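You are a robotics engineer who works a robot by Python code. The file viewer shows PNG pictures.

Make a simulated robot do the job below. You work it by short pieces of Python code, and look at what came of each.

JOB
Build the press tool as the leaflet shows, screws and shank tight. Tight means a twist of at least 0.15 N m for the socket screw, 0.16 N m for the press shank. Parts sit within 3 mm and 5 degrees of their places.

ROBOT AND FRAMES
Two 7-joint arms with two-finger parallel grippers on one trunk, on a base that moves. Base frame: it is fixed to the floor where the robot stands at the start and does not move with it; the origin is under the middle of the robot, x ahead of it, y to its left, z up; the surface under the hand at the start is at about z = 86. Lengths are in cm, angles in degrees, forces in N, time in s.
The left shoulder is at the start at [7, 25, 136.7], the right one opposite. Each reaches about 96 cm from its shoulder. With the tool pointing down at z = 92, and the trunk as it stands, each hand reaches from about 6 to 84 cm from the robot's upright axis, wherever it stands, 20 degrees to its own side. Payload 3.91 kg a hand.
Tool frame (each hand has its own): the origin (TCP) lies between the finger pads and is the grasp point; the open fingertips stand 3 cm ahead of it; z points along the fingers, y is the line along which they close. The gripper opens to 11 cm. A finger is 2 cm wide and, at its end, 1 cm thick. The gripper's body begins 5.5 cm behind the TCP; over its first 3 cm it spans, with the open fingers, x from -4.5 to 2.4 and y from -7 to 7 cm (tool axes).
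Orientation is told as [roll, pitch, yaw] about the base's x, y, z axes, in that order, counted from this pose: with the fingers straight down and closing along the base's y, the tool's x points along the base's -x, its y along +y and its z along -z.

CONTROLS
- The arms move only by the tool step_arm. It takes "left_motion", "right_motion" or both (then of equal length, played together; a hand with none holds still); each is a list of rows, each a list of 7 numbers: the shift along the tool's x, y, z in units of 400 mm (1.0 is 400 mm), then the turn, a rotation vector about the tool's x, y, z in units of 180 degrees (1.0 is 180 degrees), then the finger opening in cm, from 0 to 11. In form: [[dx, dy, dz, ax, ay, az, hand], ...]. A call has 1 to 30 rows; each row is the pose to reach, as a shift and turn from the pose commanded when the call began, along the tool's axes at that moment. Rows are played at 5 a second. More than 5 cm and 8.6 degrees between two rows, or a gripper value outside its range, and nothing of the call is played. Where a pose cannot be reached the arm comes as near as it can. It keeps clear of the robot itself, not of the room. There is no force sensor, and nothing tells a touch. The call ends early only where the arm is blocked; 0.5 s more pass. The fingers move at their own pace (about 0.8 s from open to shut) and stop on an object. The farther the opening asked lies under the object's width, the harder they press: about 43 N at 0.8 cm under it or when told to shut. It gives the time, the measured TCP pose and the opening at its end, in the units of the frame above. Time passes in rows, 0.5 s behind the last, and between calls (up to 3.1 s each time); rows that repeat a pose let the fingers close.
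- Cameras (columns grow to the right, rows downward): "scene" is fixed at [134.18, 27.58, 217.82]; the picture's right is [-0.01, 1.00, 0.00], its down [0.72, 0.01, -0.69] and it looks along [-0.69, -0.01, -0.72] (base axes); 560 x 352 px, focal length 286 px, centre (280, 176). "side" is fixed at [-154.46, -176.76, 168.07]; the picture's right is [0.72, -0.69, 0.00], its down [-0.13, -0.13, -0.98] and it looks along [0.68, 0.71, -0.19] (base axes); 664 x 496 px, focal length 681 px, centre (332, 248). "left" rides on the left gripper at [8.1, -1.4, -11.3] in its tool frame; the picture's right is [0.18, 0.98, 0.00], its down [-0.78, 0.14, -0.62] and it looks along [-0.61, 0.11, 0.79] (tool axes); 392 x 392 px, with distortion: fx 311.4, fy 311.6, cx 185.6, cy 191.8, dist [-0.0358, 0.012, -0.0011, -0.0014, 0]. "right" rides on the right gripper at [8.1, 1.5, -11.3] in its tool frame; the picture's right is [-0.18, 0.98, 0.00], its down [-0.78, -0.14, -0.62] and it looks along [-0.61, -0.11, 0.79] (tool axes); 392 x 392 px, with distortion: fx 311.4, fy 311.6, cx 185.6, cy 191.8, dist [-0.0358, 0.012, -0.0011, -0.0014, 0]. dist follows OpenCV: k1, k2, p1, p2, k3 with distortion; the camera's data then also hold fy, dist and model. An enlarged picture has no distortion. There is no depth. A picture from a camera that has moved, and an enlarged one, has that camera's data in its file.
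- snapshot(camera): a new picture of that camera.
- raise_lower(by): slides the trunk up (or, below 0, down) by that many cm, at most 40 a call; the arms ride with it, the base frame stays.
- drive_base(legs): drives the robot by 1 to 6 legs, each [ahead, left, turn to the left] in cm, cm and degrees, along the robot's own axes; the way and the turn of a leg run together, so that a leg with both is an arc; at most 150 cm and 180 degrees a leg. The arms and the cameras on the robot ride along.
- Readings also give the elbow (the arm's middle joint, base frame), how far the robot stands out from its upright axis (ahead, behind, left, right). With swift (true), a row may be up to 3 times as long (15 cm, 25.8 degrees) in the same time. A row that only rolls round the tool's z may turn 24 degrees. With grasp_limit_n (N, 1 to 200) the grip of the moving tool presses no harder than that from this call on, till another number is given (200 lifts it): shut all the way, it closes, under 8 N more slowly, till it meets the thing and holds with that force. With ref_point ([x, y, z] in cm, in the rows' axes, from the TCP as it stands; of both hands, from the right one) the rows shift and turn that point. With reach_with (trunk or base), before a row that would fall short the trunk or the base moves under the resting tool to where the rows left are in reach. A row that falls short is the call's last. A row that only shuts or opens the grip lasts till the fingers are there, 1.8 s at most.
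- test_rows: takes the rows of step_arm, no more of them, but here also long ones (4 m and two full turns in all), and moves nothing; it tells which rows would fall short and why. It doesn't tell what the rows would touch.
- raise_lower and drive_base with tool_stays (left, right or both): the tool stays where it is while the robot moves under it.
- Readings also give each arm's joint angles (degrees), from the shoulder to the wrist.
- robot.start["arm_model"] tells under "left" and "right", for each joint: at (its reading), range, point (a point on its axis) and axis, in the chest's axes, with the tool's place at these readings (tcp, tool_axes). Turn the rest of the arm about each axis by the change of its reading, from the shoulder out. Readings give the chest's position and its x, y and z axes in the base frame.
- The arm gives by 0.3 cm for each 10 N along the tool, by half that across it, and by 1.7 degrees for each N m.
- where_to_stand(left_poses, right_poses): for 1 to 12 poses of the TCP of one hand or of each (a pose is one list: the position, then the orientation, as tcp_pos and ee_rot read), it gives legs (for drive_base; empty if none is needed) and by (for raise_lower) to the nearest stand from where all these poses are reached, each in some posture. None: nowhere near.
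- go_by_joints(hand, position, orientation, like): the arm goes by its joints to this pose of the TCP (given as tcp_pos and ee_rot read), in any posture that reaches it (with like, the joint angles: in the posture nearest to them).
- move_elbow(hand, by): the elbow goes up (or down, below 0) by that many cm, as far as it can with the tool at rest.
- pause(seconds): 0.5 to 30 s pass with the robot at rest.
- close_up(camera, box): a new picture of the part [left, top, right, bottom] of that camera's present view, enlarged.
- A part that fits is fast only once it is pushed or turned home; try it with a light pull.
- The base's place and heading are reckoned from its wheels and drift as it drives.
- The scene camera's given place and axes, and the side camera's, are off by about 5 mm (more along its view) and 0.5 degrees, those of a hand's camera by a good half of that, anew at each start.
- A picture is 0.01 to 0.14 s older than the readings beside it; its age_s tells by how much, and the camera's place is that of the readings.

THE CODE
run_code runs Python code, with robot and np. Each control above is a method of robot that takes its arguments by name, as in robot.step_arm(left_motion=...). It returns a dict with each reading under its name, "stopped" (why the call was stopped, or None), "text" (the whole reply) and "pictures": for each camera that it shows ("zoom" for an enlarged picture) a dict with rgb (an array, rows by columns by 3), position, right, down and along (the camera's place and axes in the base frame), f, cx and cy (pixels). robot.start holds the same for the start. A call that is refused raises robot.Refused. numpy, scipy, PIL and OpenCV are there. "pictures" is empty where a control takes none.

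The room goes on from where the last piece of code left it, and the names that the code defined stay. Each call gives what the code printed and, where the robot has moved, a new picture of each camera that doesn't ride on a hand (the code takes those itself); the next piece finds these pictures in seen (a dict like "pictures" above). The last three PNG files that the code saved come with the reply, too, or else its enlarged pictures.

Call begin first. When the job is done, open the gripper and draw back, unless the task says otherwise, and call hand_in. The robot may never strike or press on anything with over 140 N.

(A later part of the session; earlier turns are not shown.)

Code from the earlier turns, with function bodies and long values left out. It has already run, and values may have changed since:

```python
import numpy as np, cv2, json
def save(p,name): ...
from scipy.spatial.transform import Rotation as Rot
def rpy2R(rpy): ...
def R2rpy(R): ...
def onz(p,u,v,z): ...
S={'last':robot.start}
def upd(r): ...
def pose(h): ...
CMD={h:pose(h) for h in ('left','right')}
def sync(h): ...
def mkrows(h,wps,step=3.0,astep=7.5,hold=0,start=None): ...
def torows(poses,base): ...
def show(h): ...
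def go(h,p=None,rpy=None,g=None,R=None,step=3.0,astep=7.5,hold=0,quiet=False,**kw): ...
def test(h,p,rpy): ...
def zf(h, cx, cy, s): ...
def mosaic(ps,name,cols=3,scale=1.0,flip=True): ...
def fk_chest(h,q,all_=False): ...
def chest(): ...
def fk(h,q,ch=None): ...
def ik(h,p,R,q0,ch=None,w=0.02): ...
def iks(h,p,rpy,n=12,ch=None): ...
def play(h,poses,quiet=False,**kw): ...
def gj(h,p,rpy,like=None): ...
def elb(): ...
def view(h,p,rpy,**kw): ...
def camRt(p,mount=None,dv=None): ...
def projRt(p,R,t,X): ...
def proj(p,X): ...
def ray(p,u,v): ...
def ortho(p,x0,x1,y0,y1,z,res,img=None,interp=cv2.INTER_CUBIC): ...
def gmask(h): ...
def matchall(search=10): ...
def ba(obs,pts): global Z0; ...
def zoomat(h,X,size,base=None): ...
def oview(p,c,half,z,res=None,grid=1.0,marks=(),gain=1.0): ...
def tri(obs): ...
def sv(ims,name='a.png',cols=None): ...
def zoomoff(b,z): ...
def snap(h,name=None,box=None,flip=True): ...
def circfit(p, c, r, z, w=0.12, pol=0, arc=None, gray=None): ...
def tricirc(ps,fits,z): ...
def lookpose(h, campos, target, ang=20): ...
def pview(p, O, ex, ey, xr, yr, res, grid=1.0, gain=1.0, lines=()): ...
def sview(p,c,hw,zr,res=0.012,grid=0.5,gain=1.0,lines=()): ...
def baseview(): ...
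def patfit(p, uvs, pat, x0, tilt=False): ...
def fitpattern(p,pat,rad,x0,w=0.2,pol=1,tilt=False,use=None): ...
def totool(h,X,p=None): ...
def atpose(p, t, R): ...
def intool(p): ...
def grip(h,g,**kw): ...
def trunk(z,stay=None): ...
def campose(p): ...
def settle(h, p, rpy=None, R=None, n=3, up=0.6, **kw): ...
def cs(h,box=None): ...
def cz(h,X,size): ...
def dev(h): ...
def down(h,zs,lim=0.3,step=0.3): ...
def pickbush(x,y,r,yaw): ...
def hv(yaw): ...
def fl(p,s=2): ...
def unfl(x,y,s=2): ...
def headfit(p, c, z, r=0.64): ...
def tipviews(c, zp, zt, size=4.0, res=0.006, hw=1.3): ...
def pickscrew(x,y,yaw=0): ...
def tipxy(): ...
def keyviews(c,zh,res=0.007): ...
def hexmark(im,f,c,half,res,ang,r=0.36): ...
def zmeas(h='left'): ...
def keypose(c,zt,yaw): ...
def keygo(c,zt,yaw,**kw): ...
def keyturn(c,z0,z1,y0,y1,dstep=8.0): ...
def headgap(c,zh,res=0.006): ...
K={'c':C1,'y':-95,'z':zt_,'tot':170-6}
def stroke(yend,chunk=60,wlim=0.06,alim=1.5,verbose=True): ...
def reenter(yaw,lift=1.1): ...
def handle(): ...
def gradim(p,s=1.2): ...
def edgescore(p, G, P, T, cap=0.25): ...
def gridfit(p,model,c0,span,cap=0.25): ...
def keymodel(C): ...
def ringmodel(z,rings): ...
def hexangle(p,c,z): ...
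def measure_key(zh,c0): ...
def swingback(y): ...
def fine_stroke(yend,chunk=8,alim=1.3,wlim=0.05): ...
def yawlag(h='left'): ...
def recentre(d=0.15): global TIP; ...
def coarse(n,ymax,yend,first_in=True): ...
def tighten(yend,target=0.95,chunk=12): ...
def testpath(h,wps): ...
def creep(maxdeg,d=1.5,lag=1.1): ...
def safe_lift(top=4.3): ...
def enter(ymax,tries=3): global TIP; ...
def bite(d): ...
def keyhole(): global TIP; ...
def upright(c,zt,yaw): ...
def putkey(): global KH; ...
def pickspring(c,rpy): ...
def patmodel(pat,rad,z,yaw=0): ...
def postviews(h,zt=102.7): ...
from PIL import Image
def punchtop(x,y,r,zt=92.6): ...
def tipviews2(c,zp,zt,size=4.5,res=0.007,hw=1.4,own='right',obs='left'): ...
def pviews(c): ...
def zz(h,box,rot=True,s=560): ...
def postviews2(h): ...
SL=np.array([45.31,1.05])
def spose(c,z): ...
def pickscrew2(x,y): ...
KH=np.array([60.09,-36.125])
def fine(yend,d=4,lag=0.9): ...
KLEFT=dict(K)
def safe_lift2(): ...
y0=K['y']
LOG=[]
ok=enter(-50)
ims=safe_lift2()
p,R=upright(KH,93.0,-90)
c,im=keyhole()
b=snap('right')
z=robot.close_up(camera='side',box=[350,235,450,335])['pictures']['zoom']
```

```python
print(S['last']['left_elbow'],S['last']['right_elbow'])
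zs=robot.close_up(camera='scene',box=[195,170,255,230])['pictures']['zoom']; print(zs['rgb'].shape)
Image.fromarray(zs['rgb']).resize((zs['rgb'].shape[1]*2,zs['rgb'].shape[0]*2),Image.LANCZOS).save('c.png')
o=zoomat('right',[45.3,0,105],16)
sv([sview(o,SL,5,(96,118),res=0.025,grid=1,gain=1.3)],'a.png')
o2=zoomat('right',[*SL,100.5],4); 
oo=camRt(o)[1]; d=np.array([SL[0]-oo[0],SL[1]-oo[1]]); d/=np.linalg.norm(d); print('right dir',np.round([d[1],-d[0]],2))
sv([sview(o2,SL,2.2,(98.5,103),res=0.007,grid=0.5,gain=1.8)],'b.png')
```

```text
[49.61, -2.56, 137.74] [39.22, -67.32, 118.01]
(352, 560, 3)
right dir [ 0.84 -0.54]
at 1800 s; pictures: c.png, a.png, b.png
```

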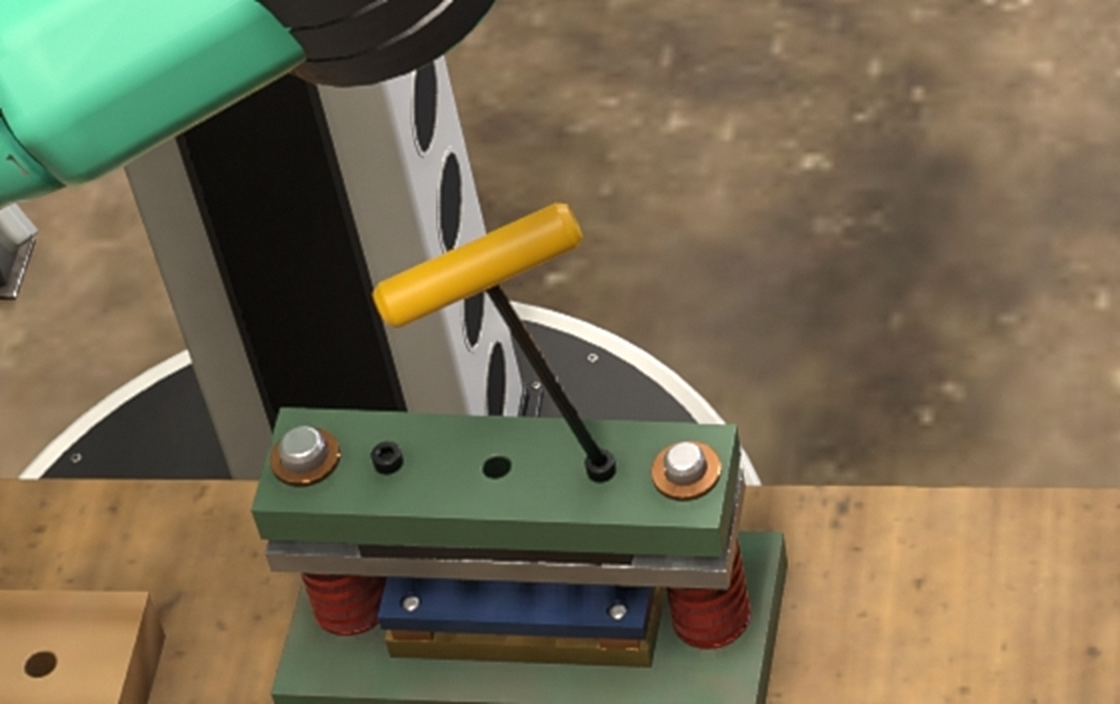

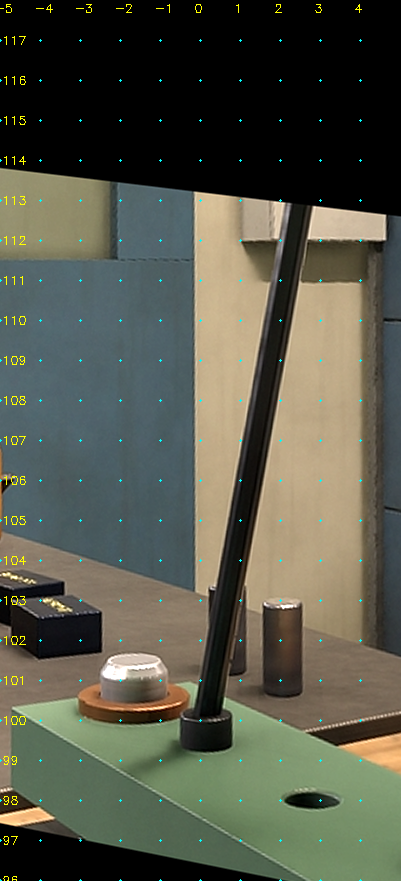

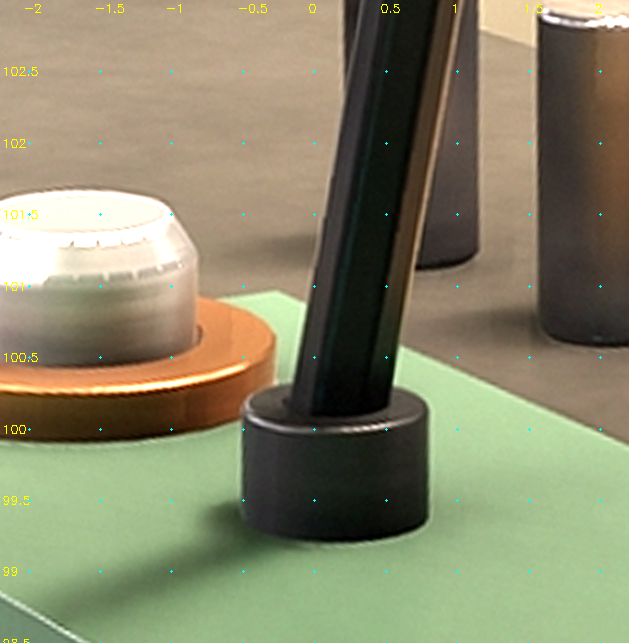

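```python
ex=np.array([d[1],-d[0],0]); P0=np.array([*SL,0])+ex*0.19+[0,0,100.15]; P1=np.array([*SL,0])+ex*2.45+[0,0,112.9]
n1=np.cross(P0-oo,P1-oo); n1/=np.linalg.norm(n1)
so,d0=ray(zs,598/2,458/2); _,dc=ray(zs,477/2,264/2); _,da=ray(zs,383/2,305/2); _,db=ray(zs,570/2,223/2)
n2=np.cross(d0,dc); n2/=np.linalg.norm(n2)
ax=np.cross(n1,n2); ax/=np.linalg.norm(ax); ax*=np.sign(ax[2]); print('axis',ax.round(3),np.degrees(np.arccos(ax[2])))
sd=robot.close_up(camera='side',box=[350,235,450,335])['pictures']['zoom']
_,e0=ray(sd,262,275); _,e1=ray(sd,287,168); n3=np.cross(e0,e1); n3/=np.linalg.norm(n3); print('side check deg',np.degrees(np.arcsin(n3@ax)))
B0=np.array([45.33,1.07,100.33]); HC=B0+ax*(15.15-0.42); print('handle centre',HC.round(2))
# scene offset at the socket
t=(B0-so)@d0; off=B0-(so+t*d0); print('scene off',off.round(2),'handle resid',(HC-off-(so+((HC-off-so)@dc)*dc)).round(2))
n4=np.cross(da,db); n4/=np.linalg.norm(n4); hd=np.cross(n4,ax); hd/=np.linalg.norm(hd); hd*=-np.sign(hd[1]); print('handle dir',hd.round(3),np.degrees(np.arctan2(hd[1],hd[0])))
```

```text
axis [ 0.07  -0.199  0.977] 12.194586334598178
side check deg -0.33361058657042936
handle centre [ 46.36  -1.87 114.73]
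scene off [-0.33  1.27 -0.05] handle resid [-0.08 -0.08  0.09]
handle dir [ 0.368 -0.905 -0.211] -67.86861520379148
at 1800 s; pictures: 3401_zoom.png
```

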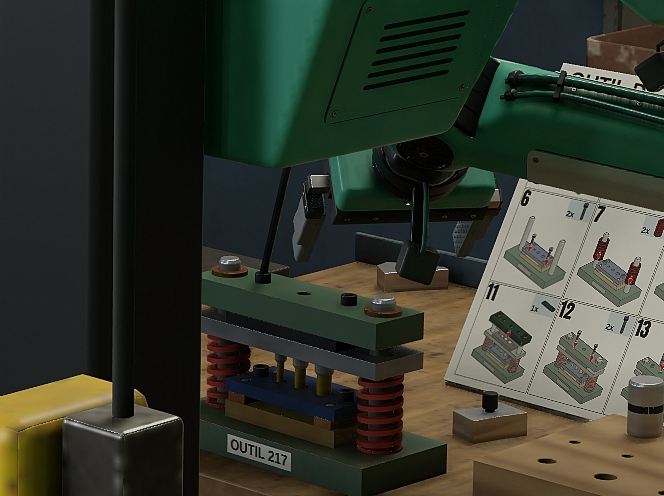

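```python
xt=-hd; zt=-ax; RK=np.stack([xt,np.cross(zt,xt),zt],1); print(np.linalg.det(RK))
trunk(149.5,stay='right')
go('left',[60,-36,127],[0,0,-85],g=6,quiet=True); print(S['last']['left_elbow'])
go('left',HC+ax*12,R=RK); print(elb())
settle('left',HC+ax*5.5,R=RK); print(elb())
p=intool(zoomat('left',HC,13))
b=cs('left'); Image.fromarray(np.ascontiguousarray(b['rgb'][::-1,::-1])).resize((784,784)).save('b.png')
sv([oview(p,[0,0],(5.5,2.5),-5.5,res=0.012,grid=0.5)],'a.png')
```

```text
0.9999999999999999
trunk None [3.4, -30.8, 149.29] [59.98, -36.12, 113.28] [33.58, -21.83, 109.74]
[49.51, -0.89, 152.73]
left pos [47.39, -4.17, 126.56] rot [0.4, 12.2, -68.1] grip 5.98 J [103.3, 53.6, -111.8, 126.1, 90.0, -88.9, 3.0] t 1806.2
(array([ 34.89,  25.04, 153.93]), 14.1)
settle [ 0.17 -0.04  0.2 ] [ 0.02  0.23 -0.2 ] left pos [46.82, -2.88, 120.02] rot [0.8, 12.2, -67.5] grip 5.98 J [97.6, 54.3, -116.3, 125.4, 81.6, -83.3, 4.1] t 1809.2
(array([ 34.8 ,  25.69, 151.22]), 13.4)
at 1809 s; pictures: scene, side, b.png, a.png
```

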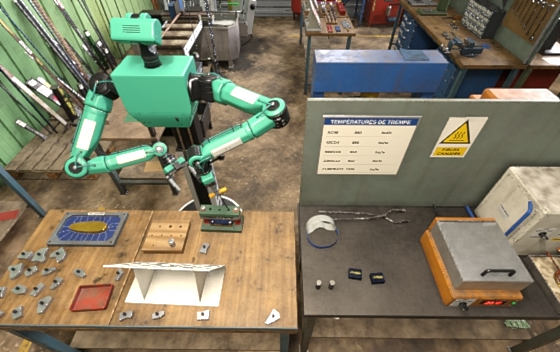

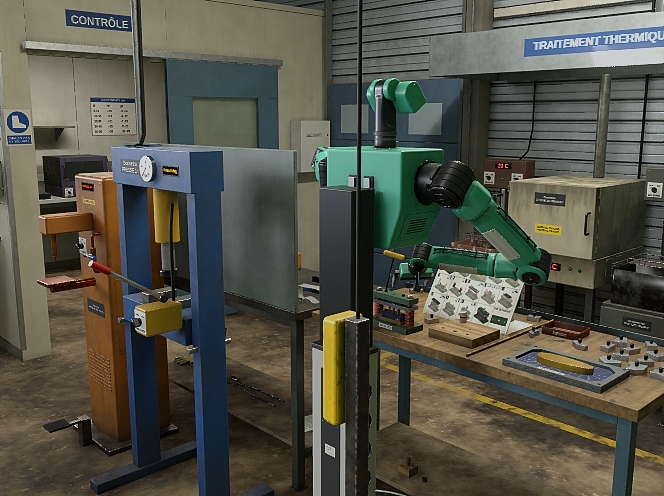

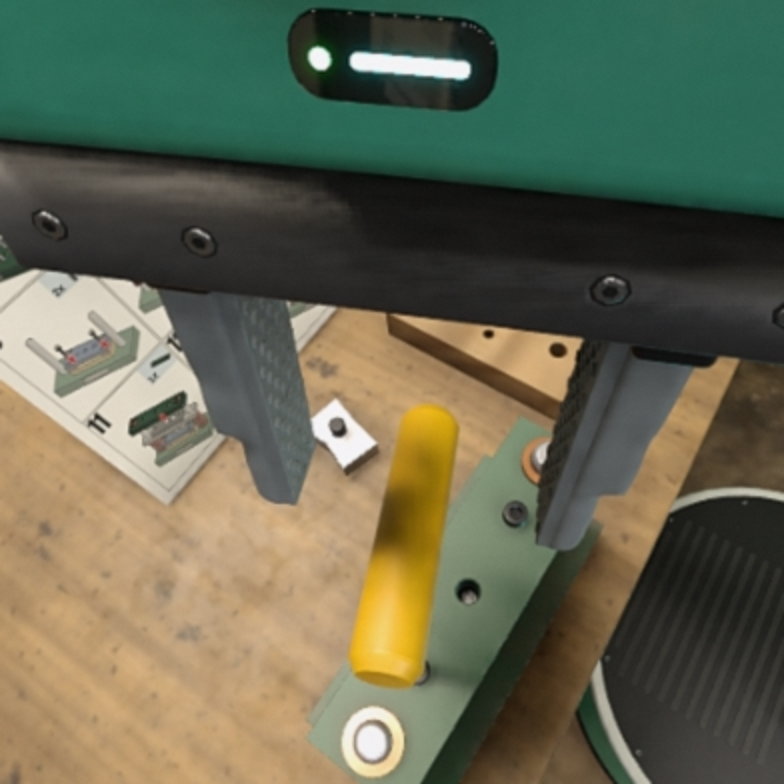

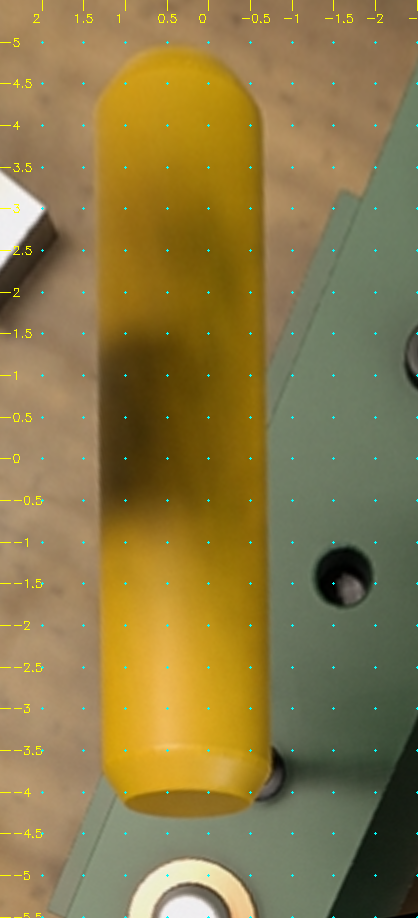

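```python
t0,Rc=CMD['left']
HC2=t0+Rc@np.array([-0.17,0.31,5.5]); ax2=HC2-B0; print(np.linalg.norm(ax2)); ax2/=np.linalg.norm(ax2)
hd2=Rc@np.array([-np.cos(np.radians(0.7)),np.sin(np.radians(0.7)),0]); hd2-=ax2*(hd2@ax2); hd2/=np.linalg.norm(hd2)
RK=np.stack([-hd2,np.cross(-ax2,-hd2),-ax2],1); print(HC2,ax2,hd2)
go('left',HC2+ax2*5,R=RK,g=4.5,quiet=True)
go('left',HC2-ax2*1.5,R=RK,step=1.2)
zs=robot.close_up(camera='scene',box=[195,170,255,230])['pictures']['zoom']
grip('left',0,grasp_limit_n=60); print(dev('left'),handle()[0])
b=cs('left'); Image.fromarray(np.ascontiguousarray(b['rgb'][::-1,::-1])).resize((784,784)).save('b.png')
o2=zoomat('right',[*SL,100.5],4); sv([sview(o2,SL,2.2,(98.5,103),res=0.007,grid=0.5,gain=1.8),handle()[1]],'a.png',2)
```

```text
14.734242430474676
[ 46.7090627   -1.90413365 114.69490916] [ 0.09359577 -0.20185182  0.97493368] [ 0.3784723  -0.89850637 -0.22236236]
left pos [46.58, -1.51, 113.17] rot [-0.3, 12.5, -67.2] grip 4.47 J [90.5, 53.8, -119.9, 121.1, 74.9, -77.4, 3.5] t 1811.6
grip left 1.87 [46.6, -1.56, 113.19] [-0.4, 12.4, -67.1]
(array([ 0.03,  0.04, -0.04]), array([-0.4, -0.2,  0. ])) (-0.76,)
at 1813 s; pictures: scene, side, b.png, a.png
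```

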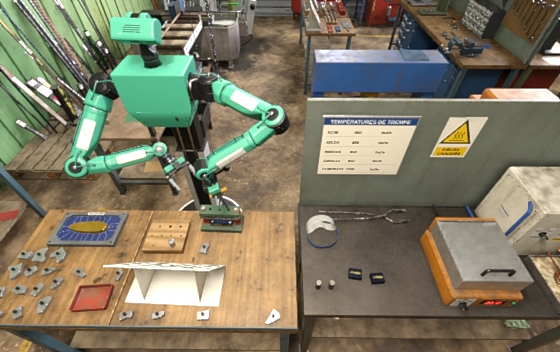

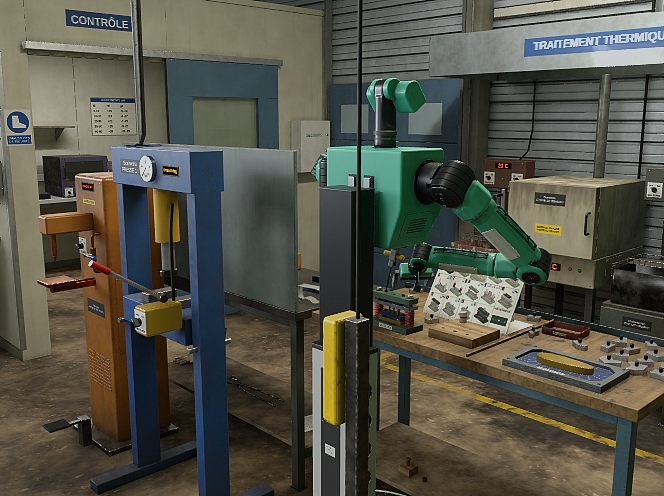

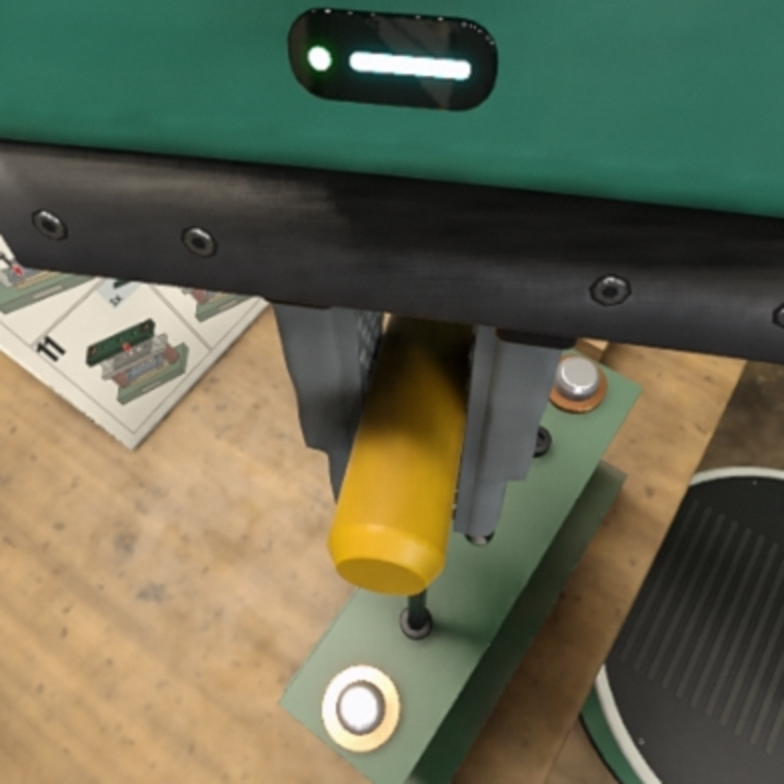

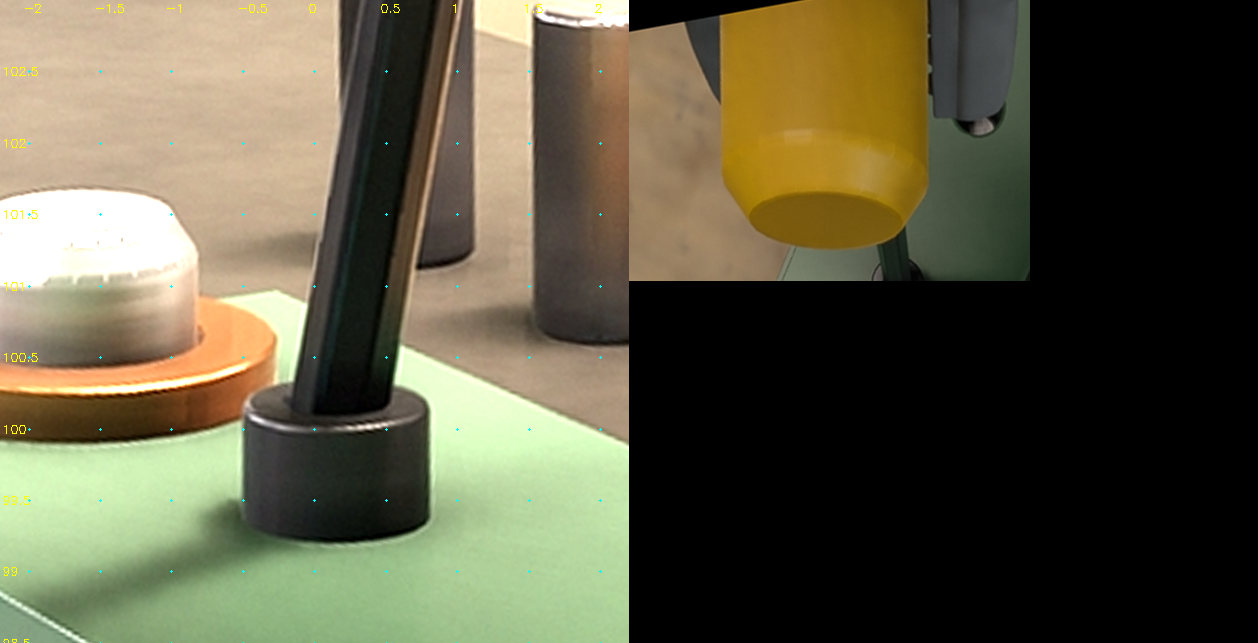

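```python
t0,Rc=CMD['left']; piv=B0-ax2*0.2; rv=np.cross(ax2,[0,0,1]); ang=np.arcsin(np.linalg.norm(rv)); rv/=np.linalg.norm(rv)
for s in (0.25,0.5,0.75,1.0):
    Q=Rot.from_rotvec(rv*ang*s).as_matrix(); go('left',piv+Q@(t0-piv),R=Q@Rc,quiet=True,step=0.5); print(s,*dev('left'),S['last']['left_grip_width'],handle()[0])
show('left')
z0=zmeas(); go('left',CMD['left'][0]+[0,0,0.7],step=0.3,quiet=True); z1=zmeas(); print('rose',z1-z0)
o2=zoomat('right',[*SL,100.5],4); sv([sview(o2,SL,2.2,(98.5,103),res=0.007,grid=0.5,gain=1.8),handle()[1]],'a.png',2)
```

```text
0.25 [-0.01 -0.06  0.  ] [-0.5 -0.  -0. ] 1.87 (-1.18,)
0.5 [0.01 0.04 0.03] [-0.2 -0.3 -0. ] 1.87 (-0.67,)
0.75 [-0.15 -0.05 -0.02] [-0.  -0.2 -0.1] 1.87 (-1.01,)
1.0 [-0.17 -0.12 -0.09] [-0.2 -0.4 -0.1] 1.87 (-0.38,)
left pos [45.14, 0.99, 113.48] rot [0.3, -0.3, -67.2] grip 1.87 J [89.7, 66.6, -118.7, 125.5, 71.5, -66.5, -4.0] t 1815.7
rose 0.5900000000000034
at 1817 s; pictures: scene, side, a.png
```

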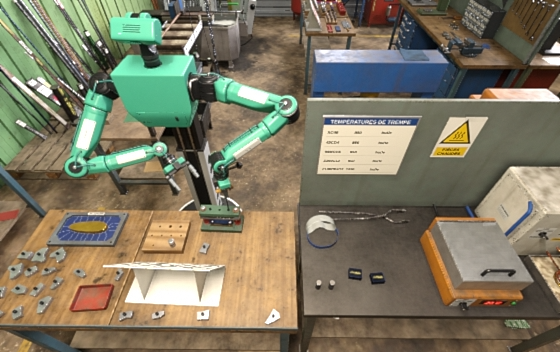

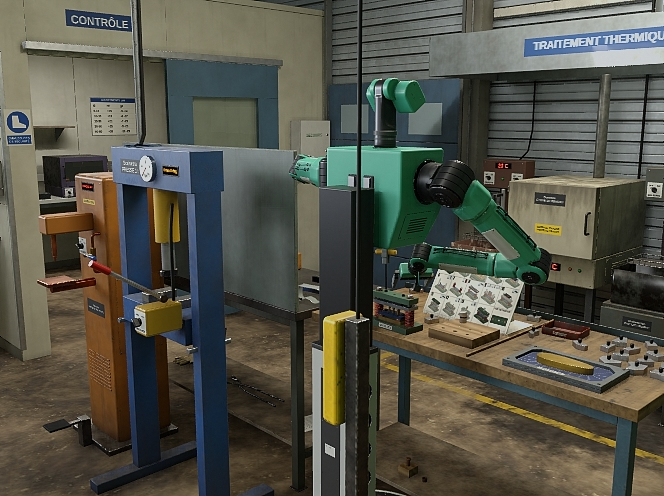

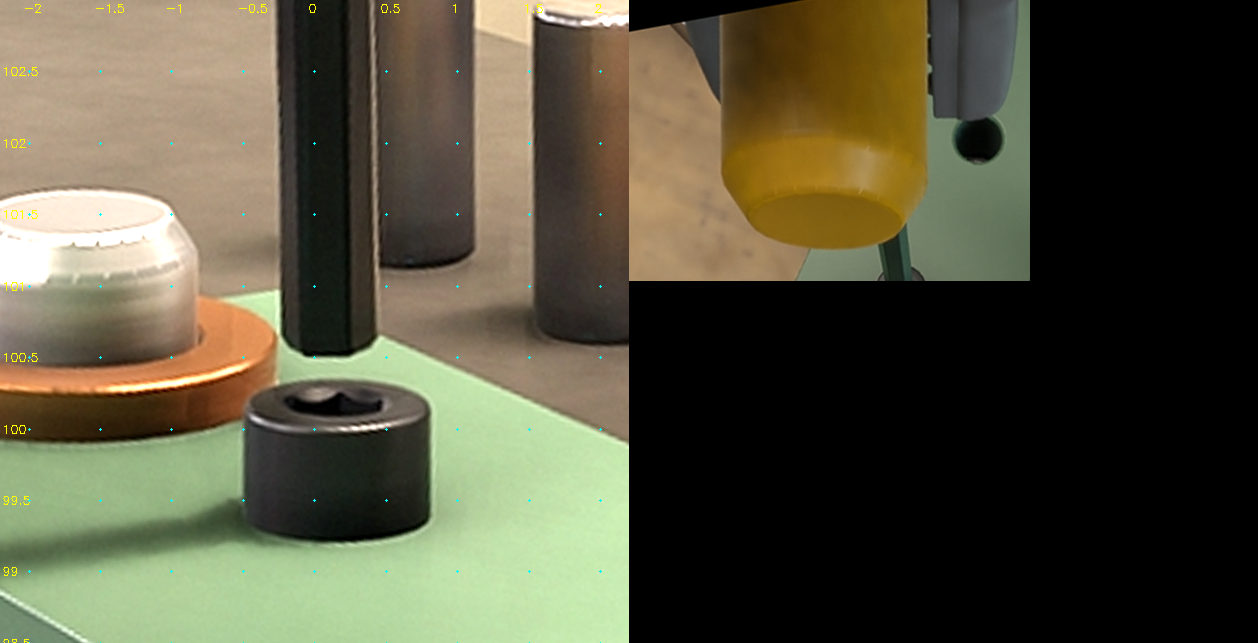

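```python
TIP=np.array([0.,0.]); K['y']=-67.2; K['c']=np.array([45.35,1.07])
keygo(K['c'],K['z']+3.3,K['y'],step=1)
p,R=keypose(K['c'],K['z']+3.3,K['y']); settle('left',p,R=R)
LOG=[]
ok=enter(-50); print(ok,elb(),K['y'])
if ok:
    print(creep(30,d=1.0,lag=0.7))
sv([headgap(K['c'],K['z']+0.47)]+LOG[-1:],'a.png',2)
```

```text
settle [-0.05  0.03 -0.02] [-0.03 -0.28  0.13] left pos [45.22, 0.96, 116.79] rot [-0.4, 0.2, -67.1] grip 1.87 J [92.8, 67.5, -117.2, 126.8, 75.6, -69.9, -5.2] t 1820.3
tip [0.15 0.04] 0.97 socket [45.45  1.05] 0.97 hex 55.0 0.76
enter -65.0 0.04 offset 0.0
True (array([ 27.58,  30.14, 147.85]), 9.5) -65.0
[(-67, None, 0.13, 1.87), (-68, None, 0.19, 1.87), (-69, None, 0.09, 1.87), (-70, None, 0.02, 1.87), (-71, None, 0.08, 1.87), (-72, None, 0.01, 1.87), (-73, None, 0.02, 1.87), (-74, None, 0.04, 1.87), (-75, None, 0.59, 1.87), (-76, None, 0.85, 1.87)]
True
at 1831 s; pictures: scene, side, a.png
```

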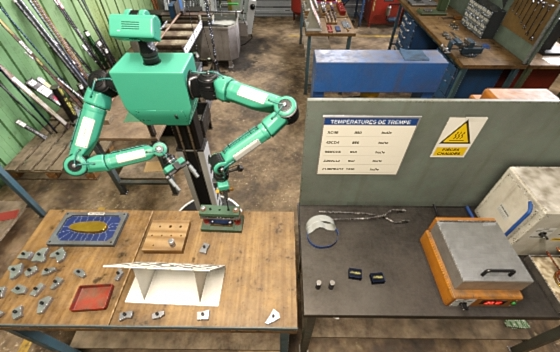

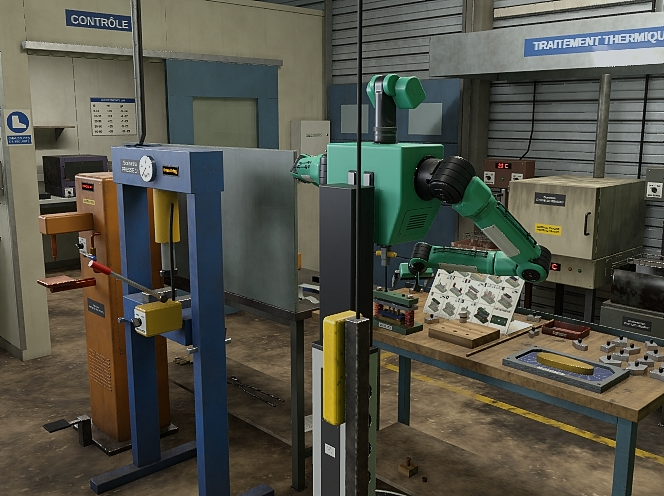

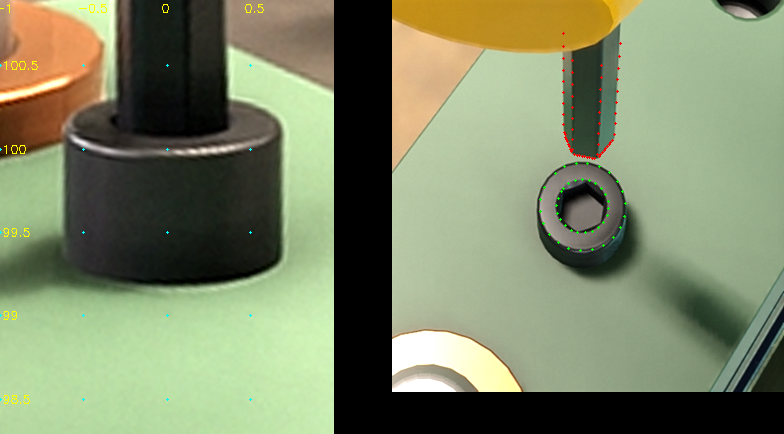

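```python
print([bite(-2) for i in range(3)],bite(-1))
z0=zmeas(); keygo(K['c'],K['z']+0.9,K['y'],step=0.3); z1=zmeas(); print('rose',round(z1-z0,2),handle()[0],S['last']['left_grip_width'])
o2=zoomat('right',[*SL,100.5],4); sv([sview(o2,SL,2.2,(98.5,103),res=0.007,grid=0.5,gain=1.8),handle()[1]],'a.png',2)
```

```text
[(-74, None, np.float64(-0.15), 1.87), (-72, None, np.float64(-0.13), 1.87), (-70, None, np.float64(-0.19), 1.87)] (-69, None, np.float64(-0.14), 1.87)
rose 1.04 (-0.34,) 1.87
at 1834 s; pictures: scene, side, a.png
```

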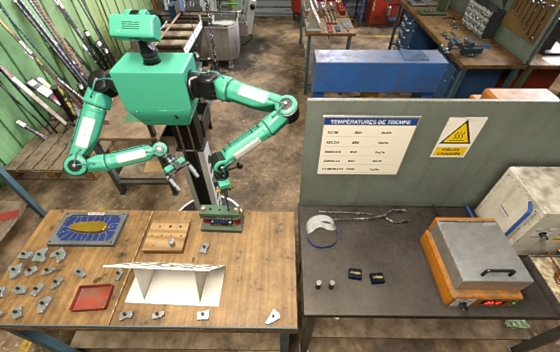

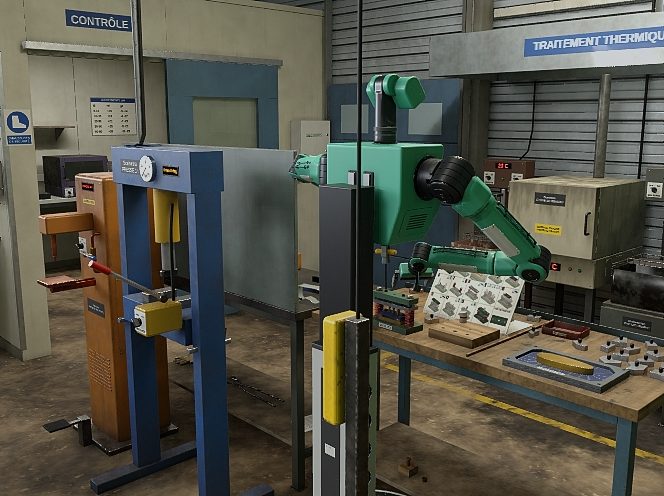

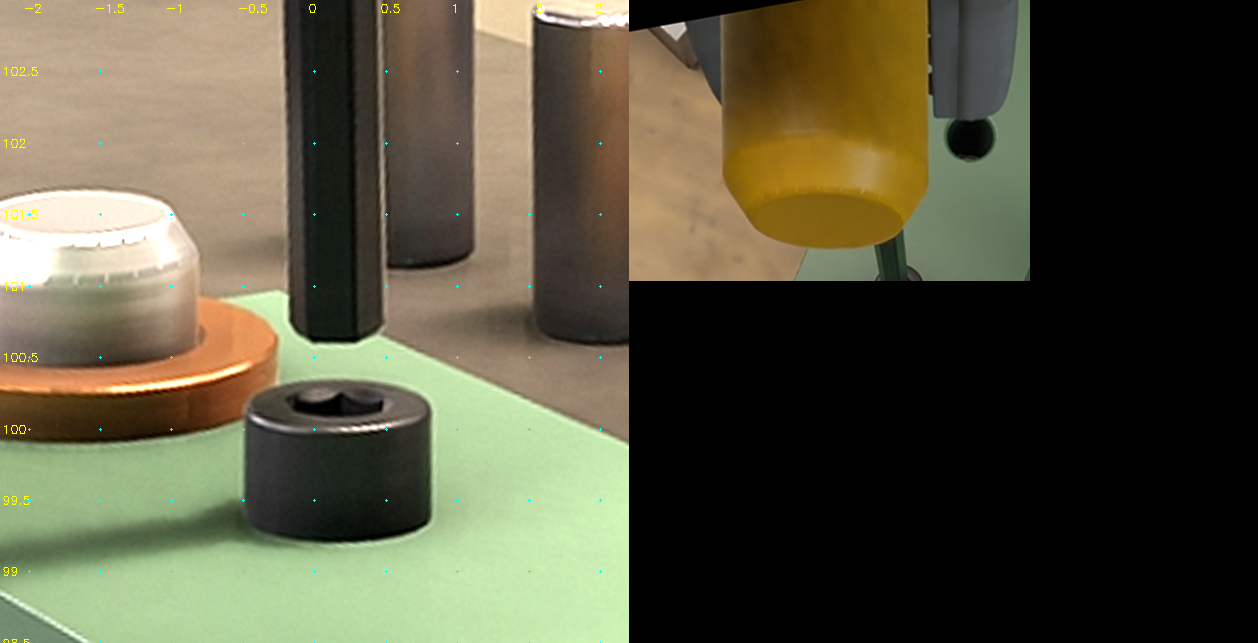

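```python
keygo(K['c'],K['z']+4.5,K['y']); assert S['last']['left_grip_width']>1.8
go('left',[52,-15,119],[0,0,-85],quiet=True); print(elb())
go('left',[60.1,-36.1,116],[0,0,-90],quiet=True); assert S['last']['left_grip_width']>1.8
trunk(143,stay='both')
KH=np.array([60.15,-36.15])
p,R=upright(KH,93.0,-90); go('left',p+[0,0,2],R=R,quiet=True); settle('left',p,R=R)
c,im=keyhole(); sv([im],'a.png',3); print(S['last']['left_grip_width'])
```

```text
(array([ 41.52,  18.67, 149.32]), 22.0)
trunk None [3.57, -30.84, 143.18] [60.26, -35.97, 115.93] [33.42, -21.75, 109.8]
settle [-0.23 -0.07 -0.  ] [-0.02  0.15 -0.13] left pos [60.25, -36.11, 106.62] rot [-0.2, 0.5, -89.7] grip 1.87 J [82.1, 7.3, -106.2, 81.2, 84.6, -72.4, -13.6] t 1845.0
[0.19 0.16] 0.9266908752183813 [ 60.14  -36.205] 0.9817119526190348
1.87
at 1845 s; pictures: scene, side, a.png
```

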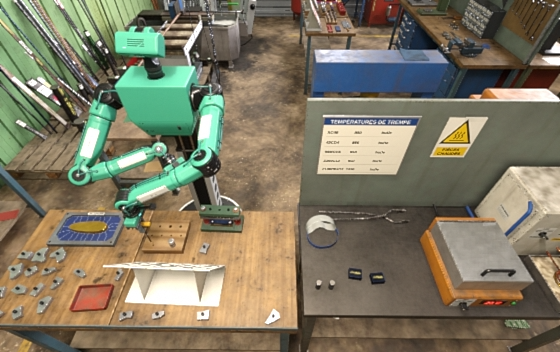

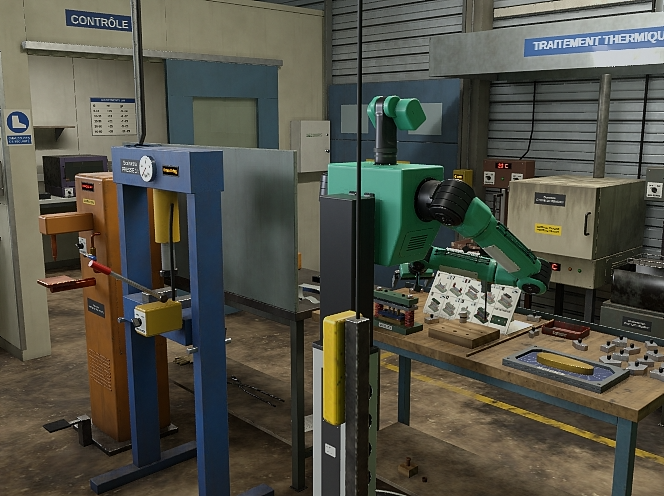

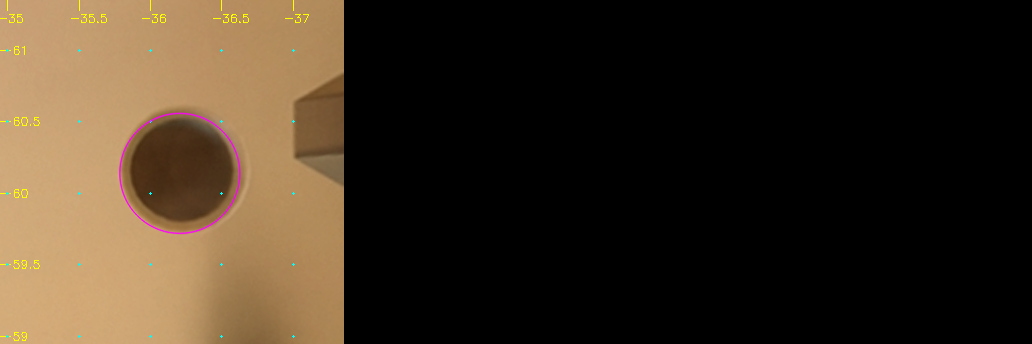

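```python
KH=c; ok,im=putkey(); print(ok); show('left')
Image.fromarray(np.ascontiguousarray(im)).save('a.png')
z=robot.close_up(camera='side',box=[440,260,525,345])['pictures']['zoom']; Image.fromarray(z['rgb']).save('c.png')
```

```text
[0.185 0.155] 0.9202503902353592 [ 60.14 -36.26] 0.9768774316178045
[0.185 0.155] 0.9260848314279343 [ 60.07  -36.335] 0.9771318605343496
[ 0.19  0.02 -0.01] [ 0.3 -0.2  0.4]
103.05 [ 0.07 -0.   -0.02] [ 0.3 -0.2  0.4]
102.55 [ 0.04  0.03 -0.07] [ 0.2 -0.1  0.4]
101.85 [-0.   -0.02 -0.07] [ 0.1 -0.1  0.4]
101.15 [0.04 0.06 0.02] [ 0.3 -0.2  0.4]
100.65 [ 0.05 -0.13 -0.08] [ 0.2 -0.2  0.4]
True
left pos [60.1, -36.45, 100.57] rot [-0.4, 0.9, -89.6] grip 1.87 J [77.6, 5.1, -109.1, 76.2, 82.1, -68.6, -14.8] t 1852.4
at 1852 s; pictures: scene, side, a.png, c.png
```

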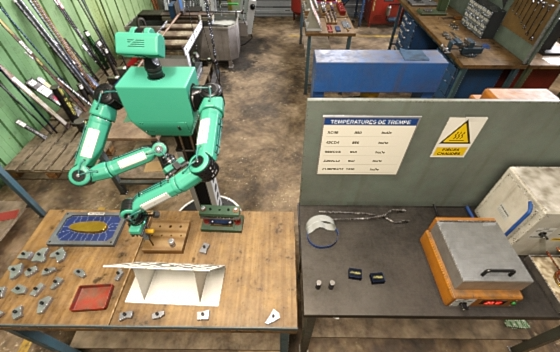

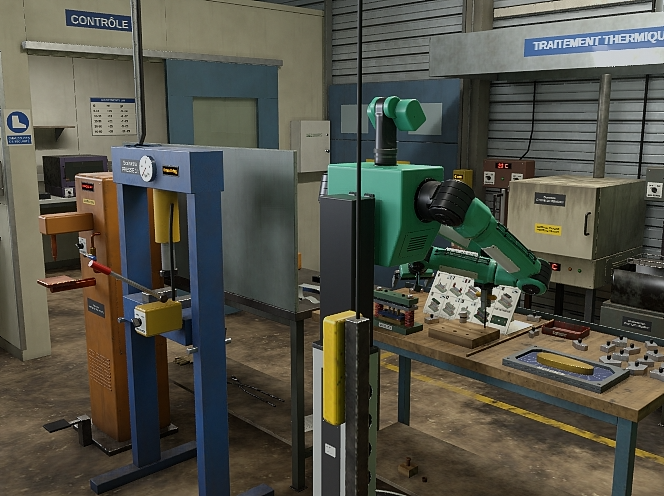

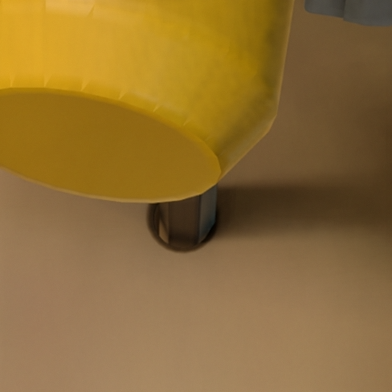

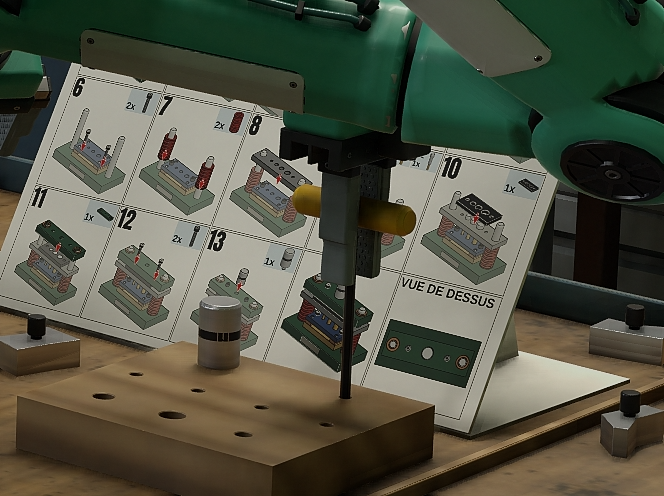

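```python
grip('left',4.0)
go('left',CMD['left'][0]+[0,0,9],[0,0,-90],step=1.5,quiet=True)
go('left',[60,-25.3,109.5],[0,0,-90],g=4.2,quiet=True)
settle('left',[60,-25.3,103],[0,0,-90])
a=cz('left',[60,-26.3,93],7)
b=cs('left'); Image.fromarray(np.ascontiguousarray(b['rgb'][::-1,::-1])).resize((784,784)).save('b.png')
k=cz('left',[60.1,-32,102],7)
z=robot.close_up(camera='side',box=[440,260,525,345])['pictures']['zoom']
sv([oview(a,[60,-26.0],2.5,94,res=0.01,grid=0.5),oview(k,[60,-32],2.5,102.05,res=0.01,grid=0.5),sview(z,[60,-26],2.5,(88,96),res=0.016,gain=1.3)],'a.png',3)
```

```text
grip left 3.96 [60.13, -36.5, 100.57] [-0.5, 0.9, -89.6]
settle [-0.05 -0.03 -0.06] [ 0.11 -0.1   0.4 ] left pos [60.01, -25.38, 103.0] rot [0.1, 0.2, -90.2] grip 4.18 J [80.6, 20.7, -109.3, 89.8, 80.3, -67.6, -17.4] t 1858.9
at 1859 s; pictures: scene, side, b.png, a.png
```

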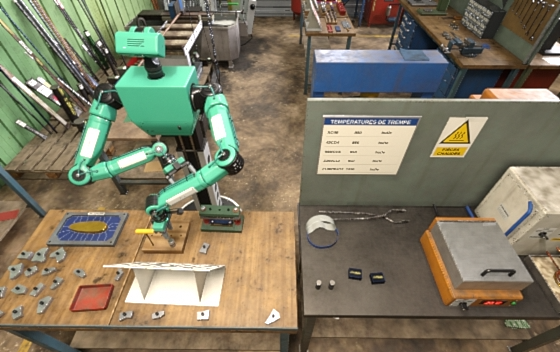

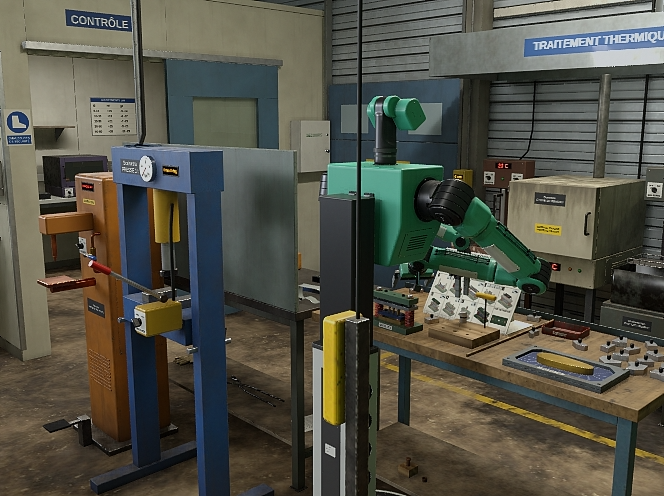

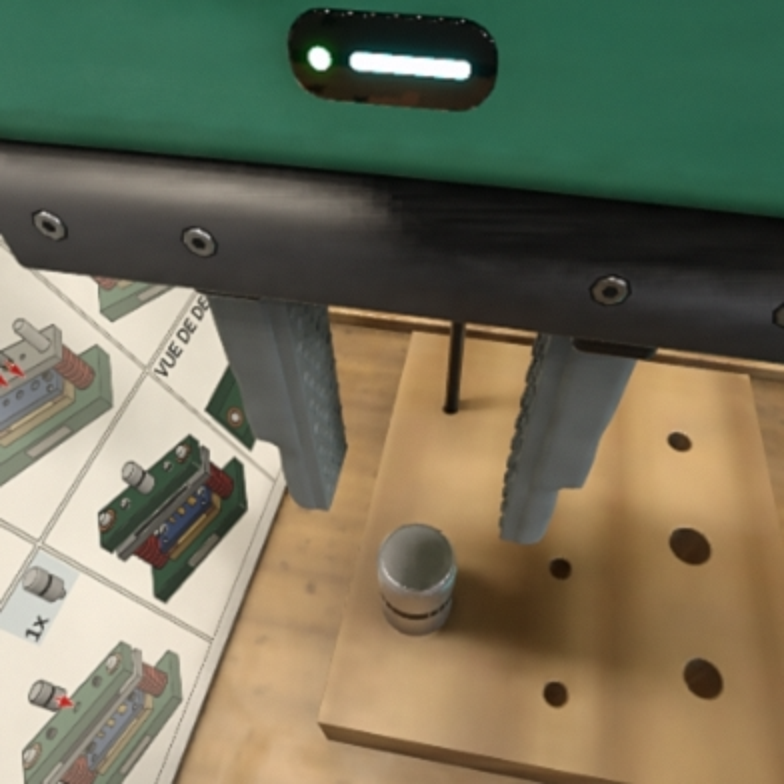

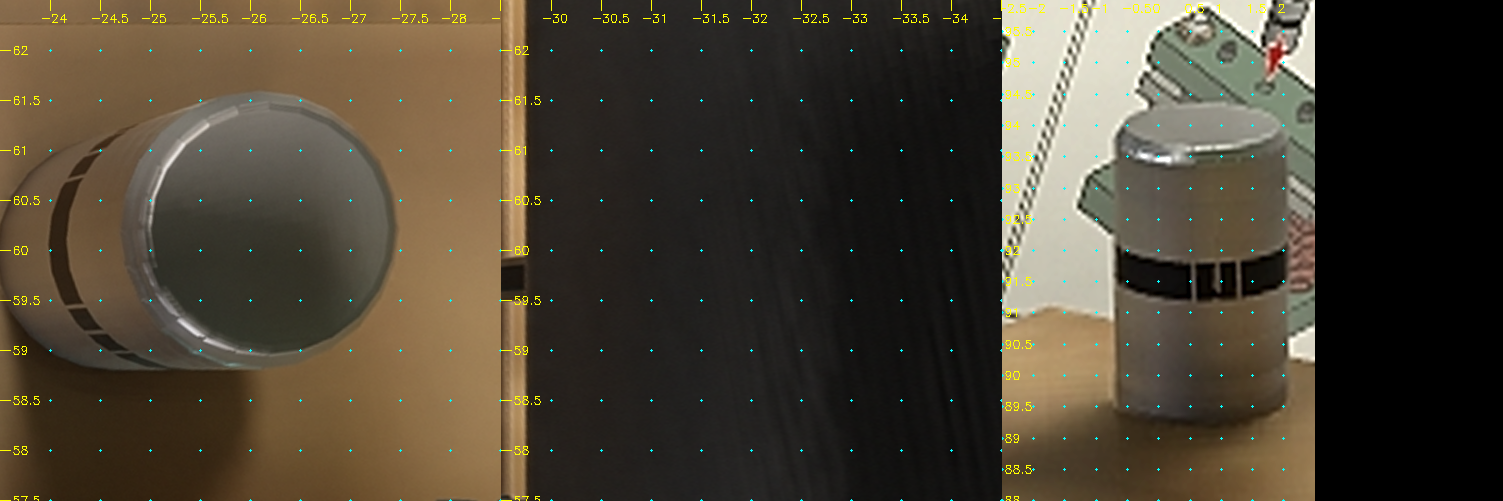

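```python
go('left',[60.2,-26.15,98.2],g=4.4,step=1.5,quiet=True)
a=cz('left',[60.2,-26.2,94],5); f=circfit(a,(60.2,-26.2),1.2,94,w=0.15,pol=0); print(f,dev('left'))
im=oview(a,[60.2,-26.2],2.0,94,res=0.01,grid=0.5,marks=[f[:3]]); sv([im],'b.png')
assert np.hypot(f[0]-60.2,f[1]+26.2)<0.25
go('left',[f[0],f[1],94.6],step=1)
z=robot.close_up(camera='side',box=[440,260,525,345])['pictures']['zoom']; Image.fromarray(z['rgb']).save('c.png')
grip('left',0,grasp_limit_n=60)
go('left',CMD['left'][0]+[0,0,3.2],step=0.6); print(dev('left'))
z=robot.close_up(camera='side',box=[440,260,525,345])['pictures']['zoom']
p=intool(zoomat('left',CMD['left'][0]+[0,0,-3.5],9))
sv([sview(z,[60.2,-26.2],2.5,(88,98),res=0.016,gain=1.3),sview(p,[0,0],2,(-10,1.5),res=0.016,gain=1.2),oview(p,[0,0],2,-0.6,res=0.01,grid=0.5)],'a.png',3)
```

```text
[ 6.01830286e+01 -2.62611252e+01  1.24908342e+00  3.11661925e-03] (array([0.05, 0.06, 0.07]), array([ 0.2, -0. , -0.2]))
left pos [60.3, -26.24, 94.56] rot [-0.1, 0.1, -90.1] grip 4.42 J [73.5, 16.4, -111.7, 80.3, 76.9, -62.1, -19.7] t 1861.4
grip left 2.71 [60.27, -26.25, 94.57] [-0.1, 0.1, -90.1]
left pos [60.13, -26.4, 97.8] rot [-0.2, 0.1, -90.1] grip 2.71 J [76.6, 17.6, -111.1, 83.9, 78.7, -64.1, -18.7] t 1864.1
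(array([-0.05, -0.14,  0.  ]), array([ 0.1,  0.2, -0.1]))
at 1864 s; pictures: scene, side, b.png, c.png, a.png
```

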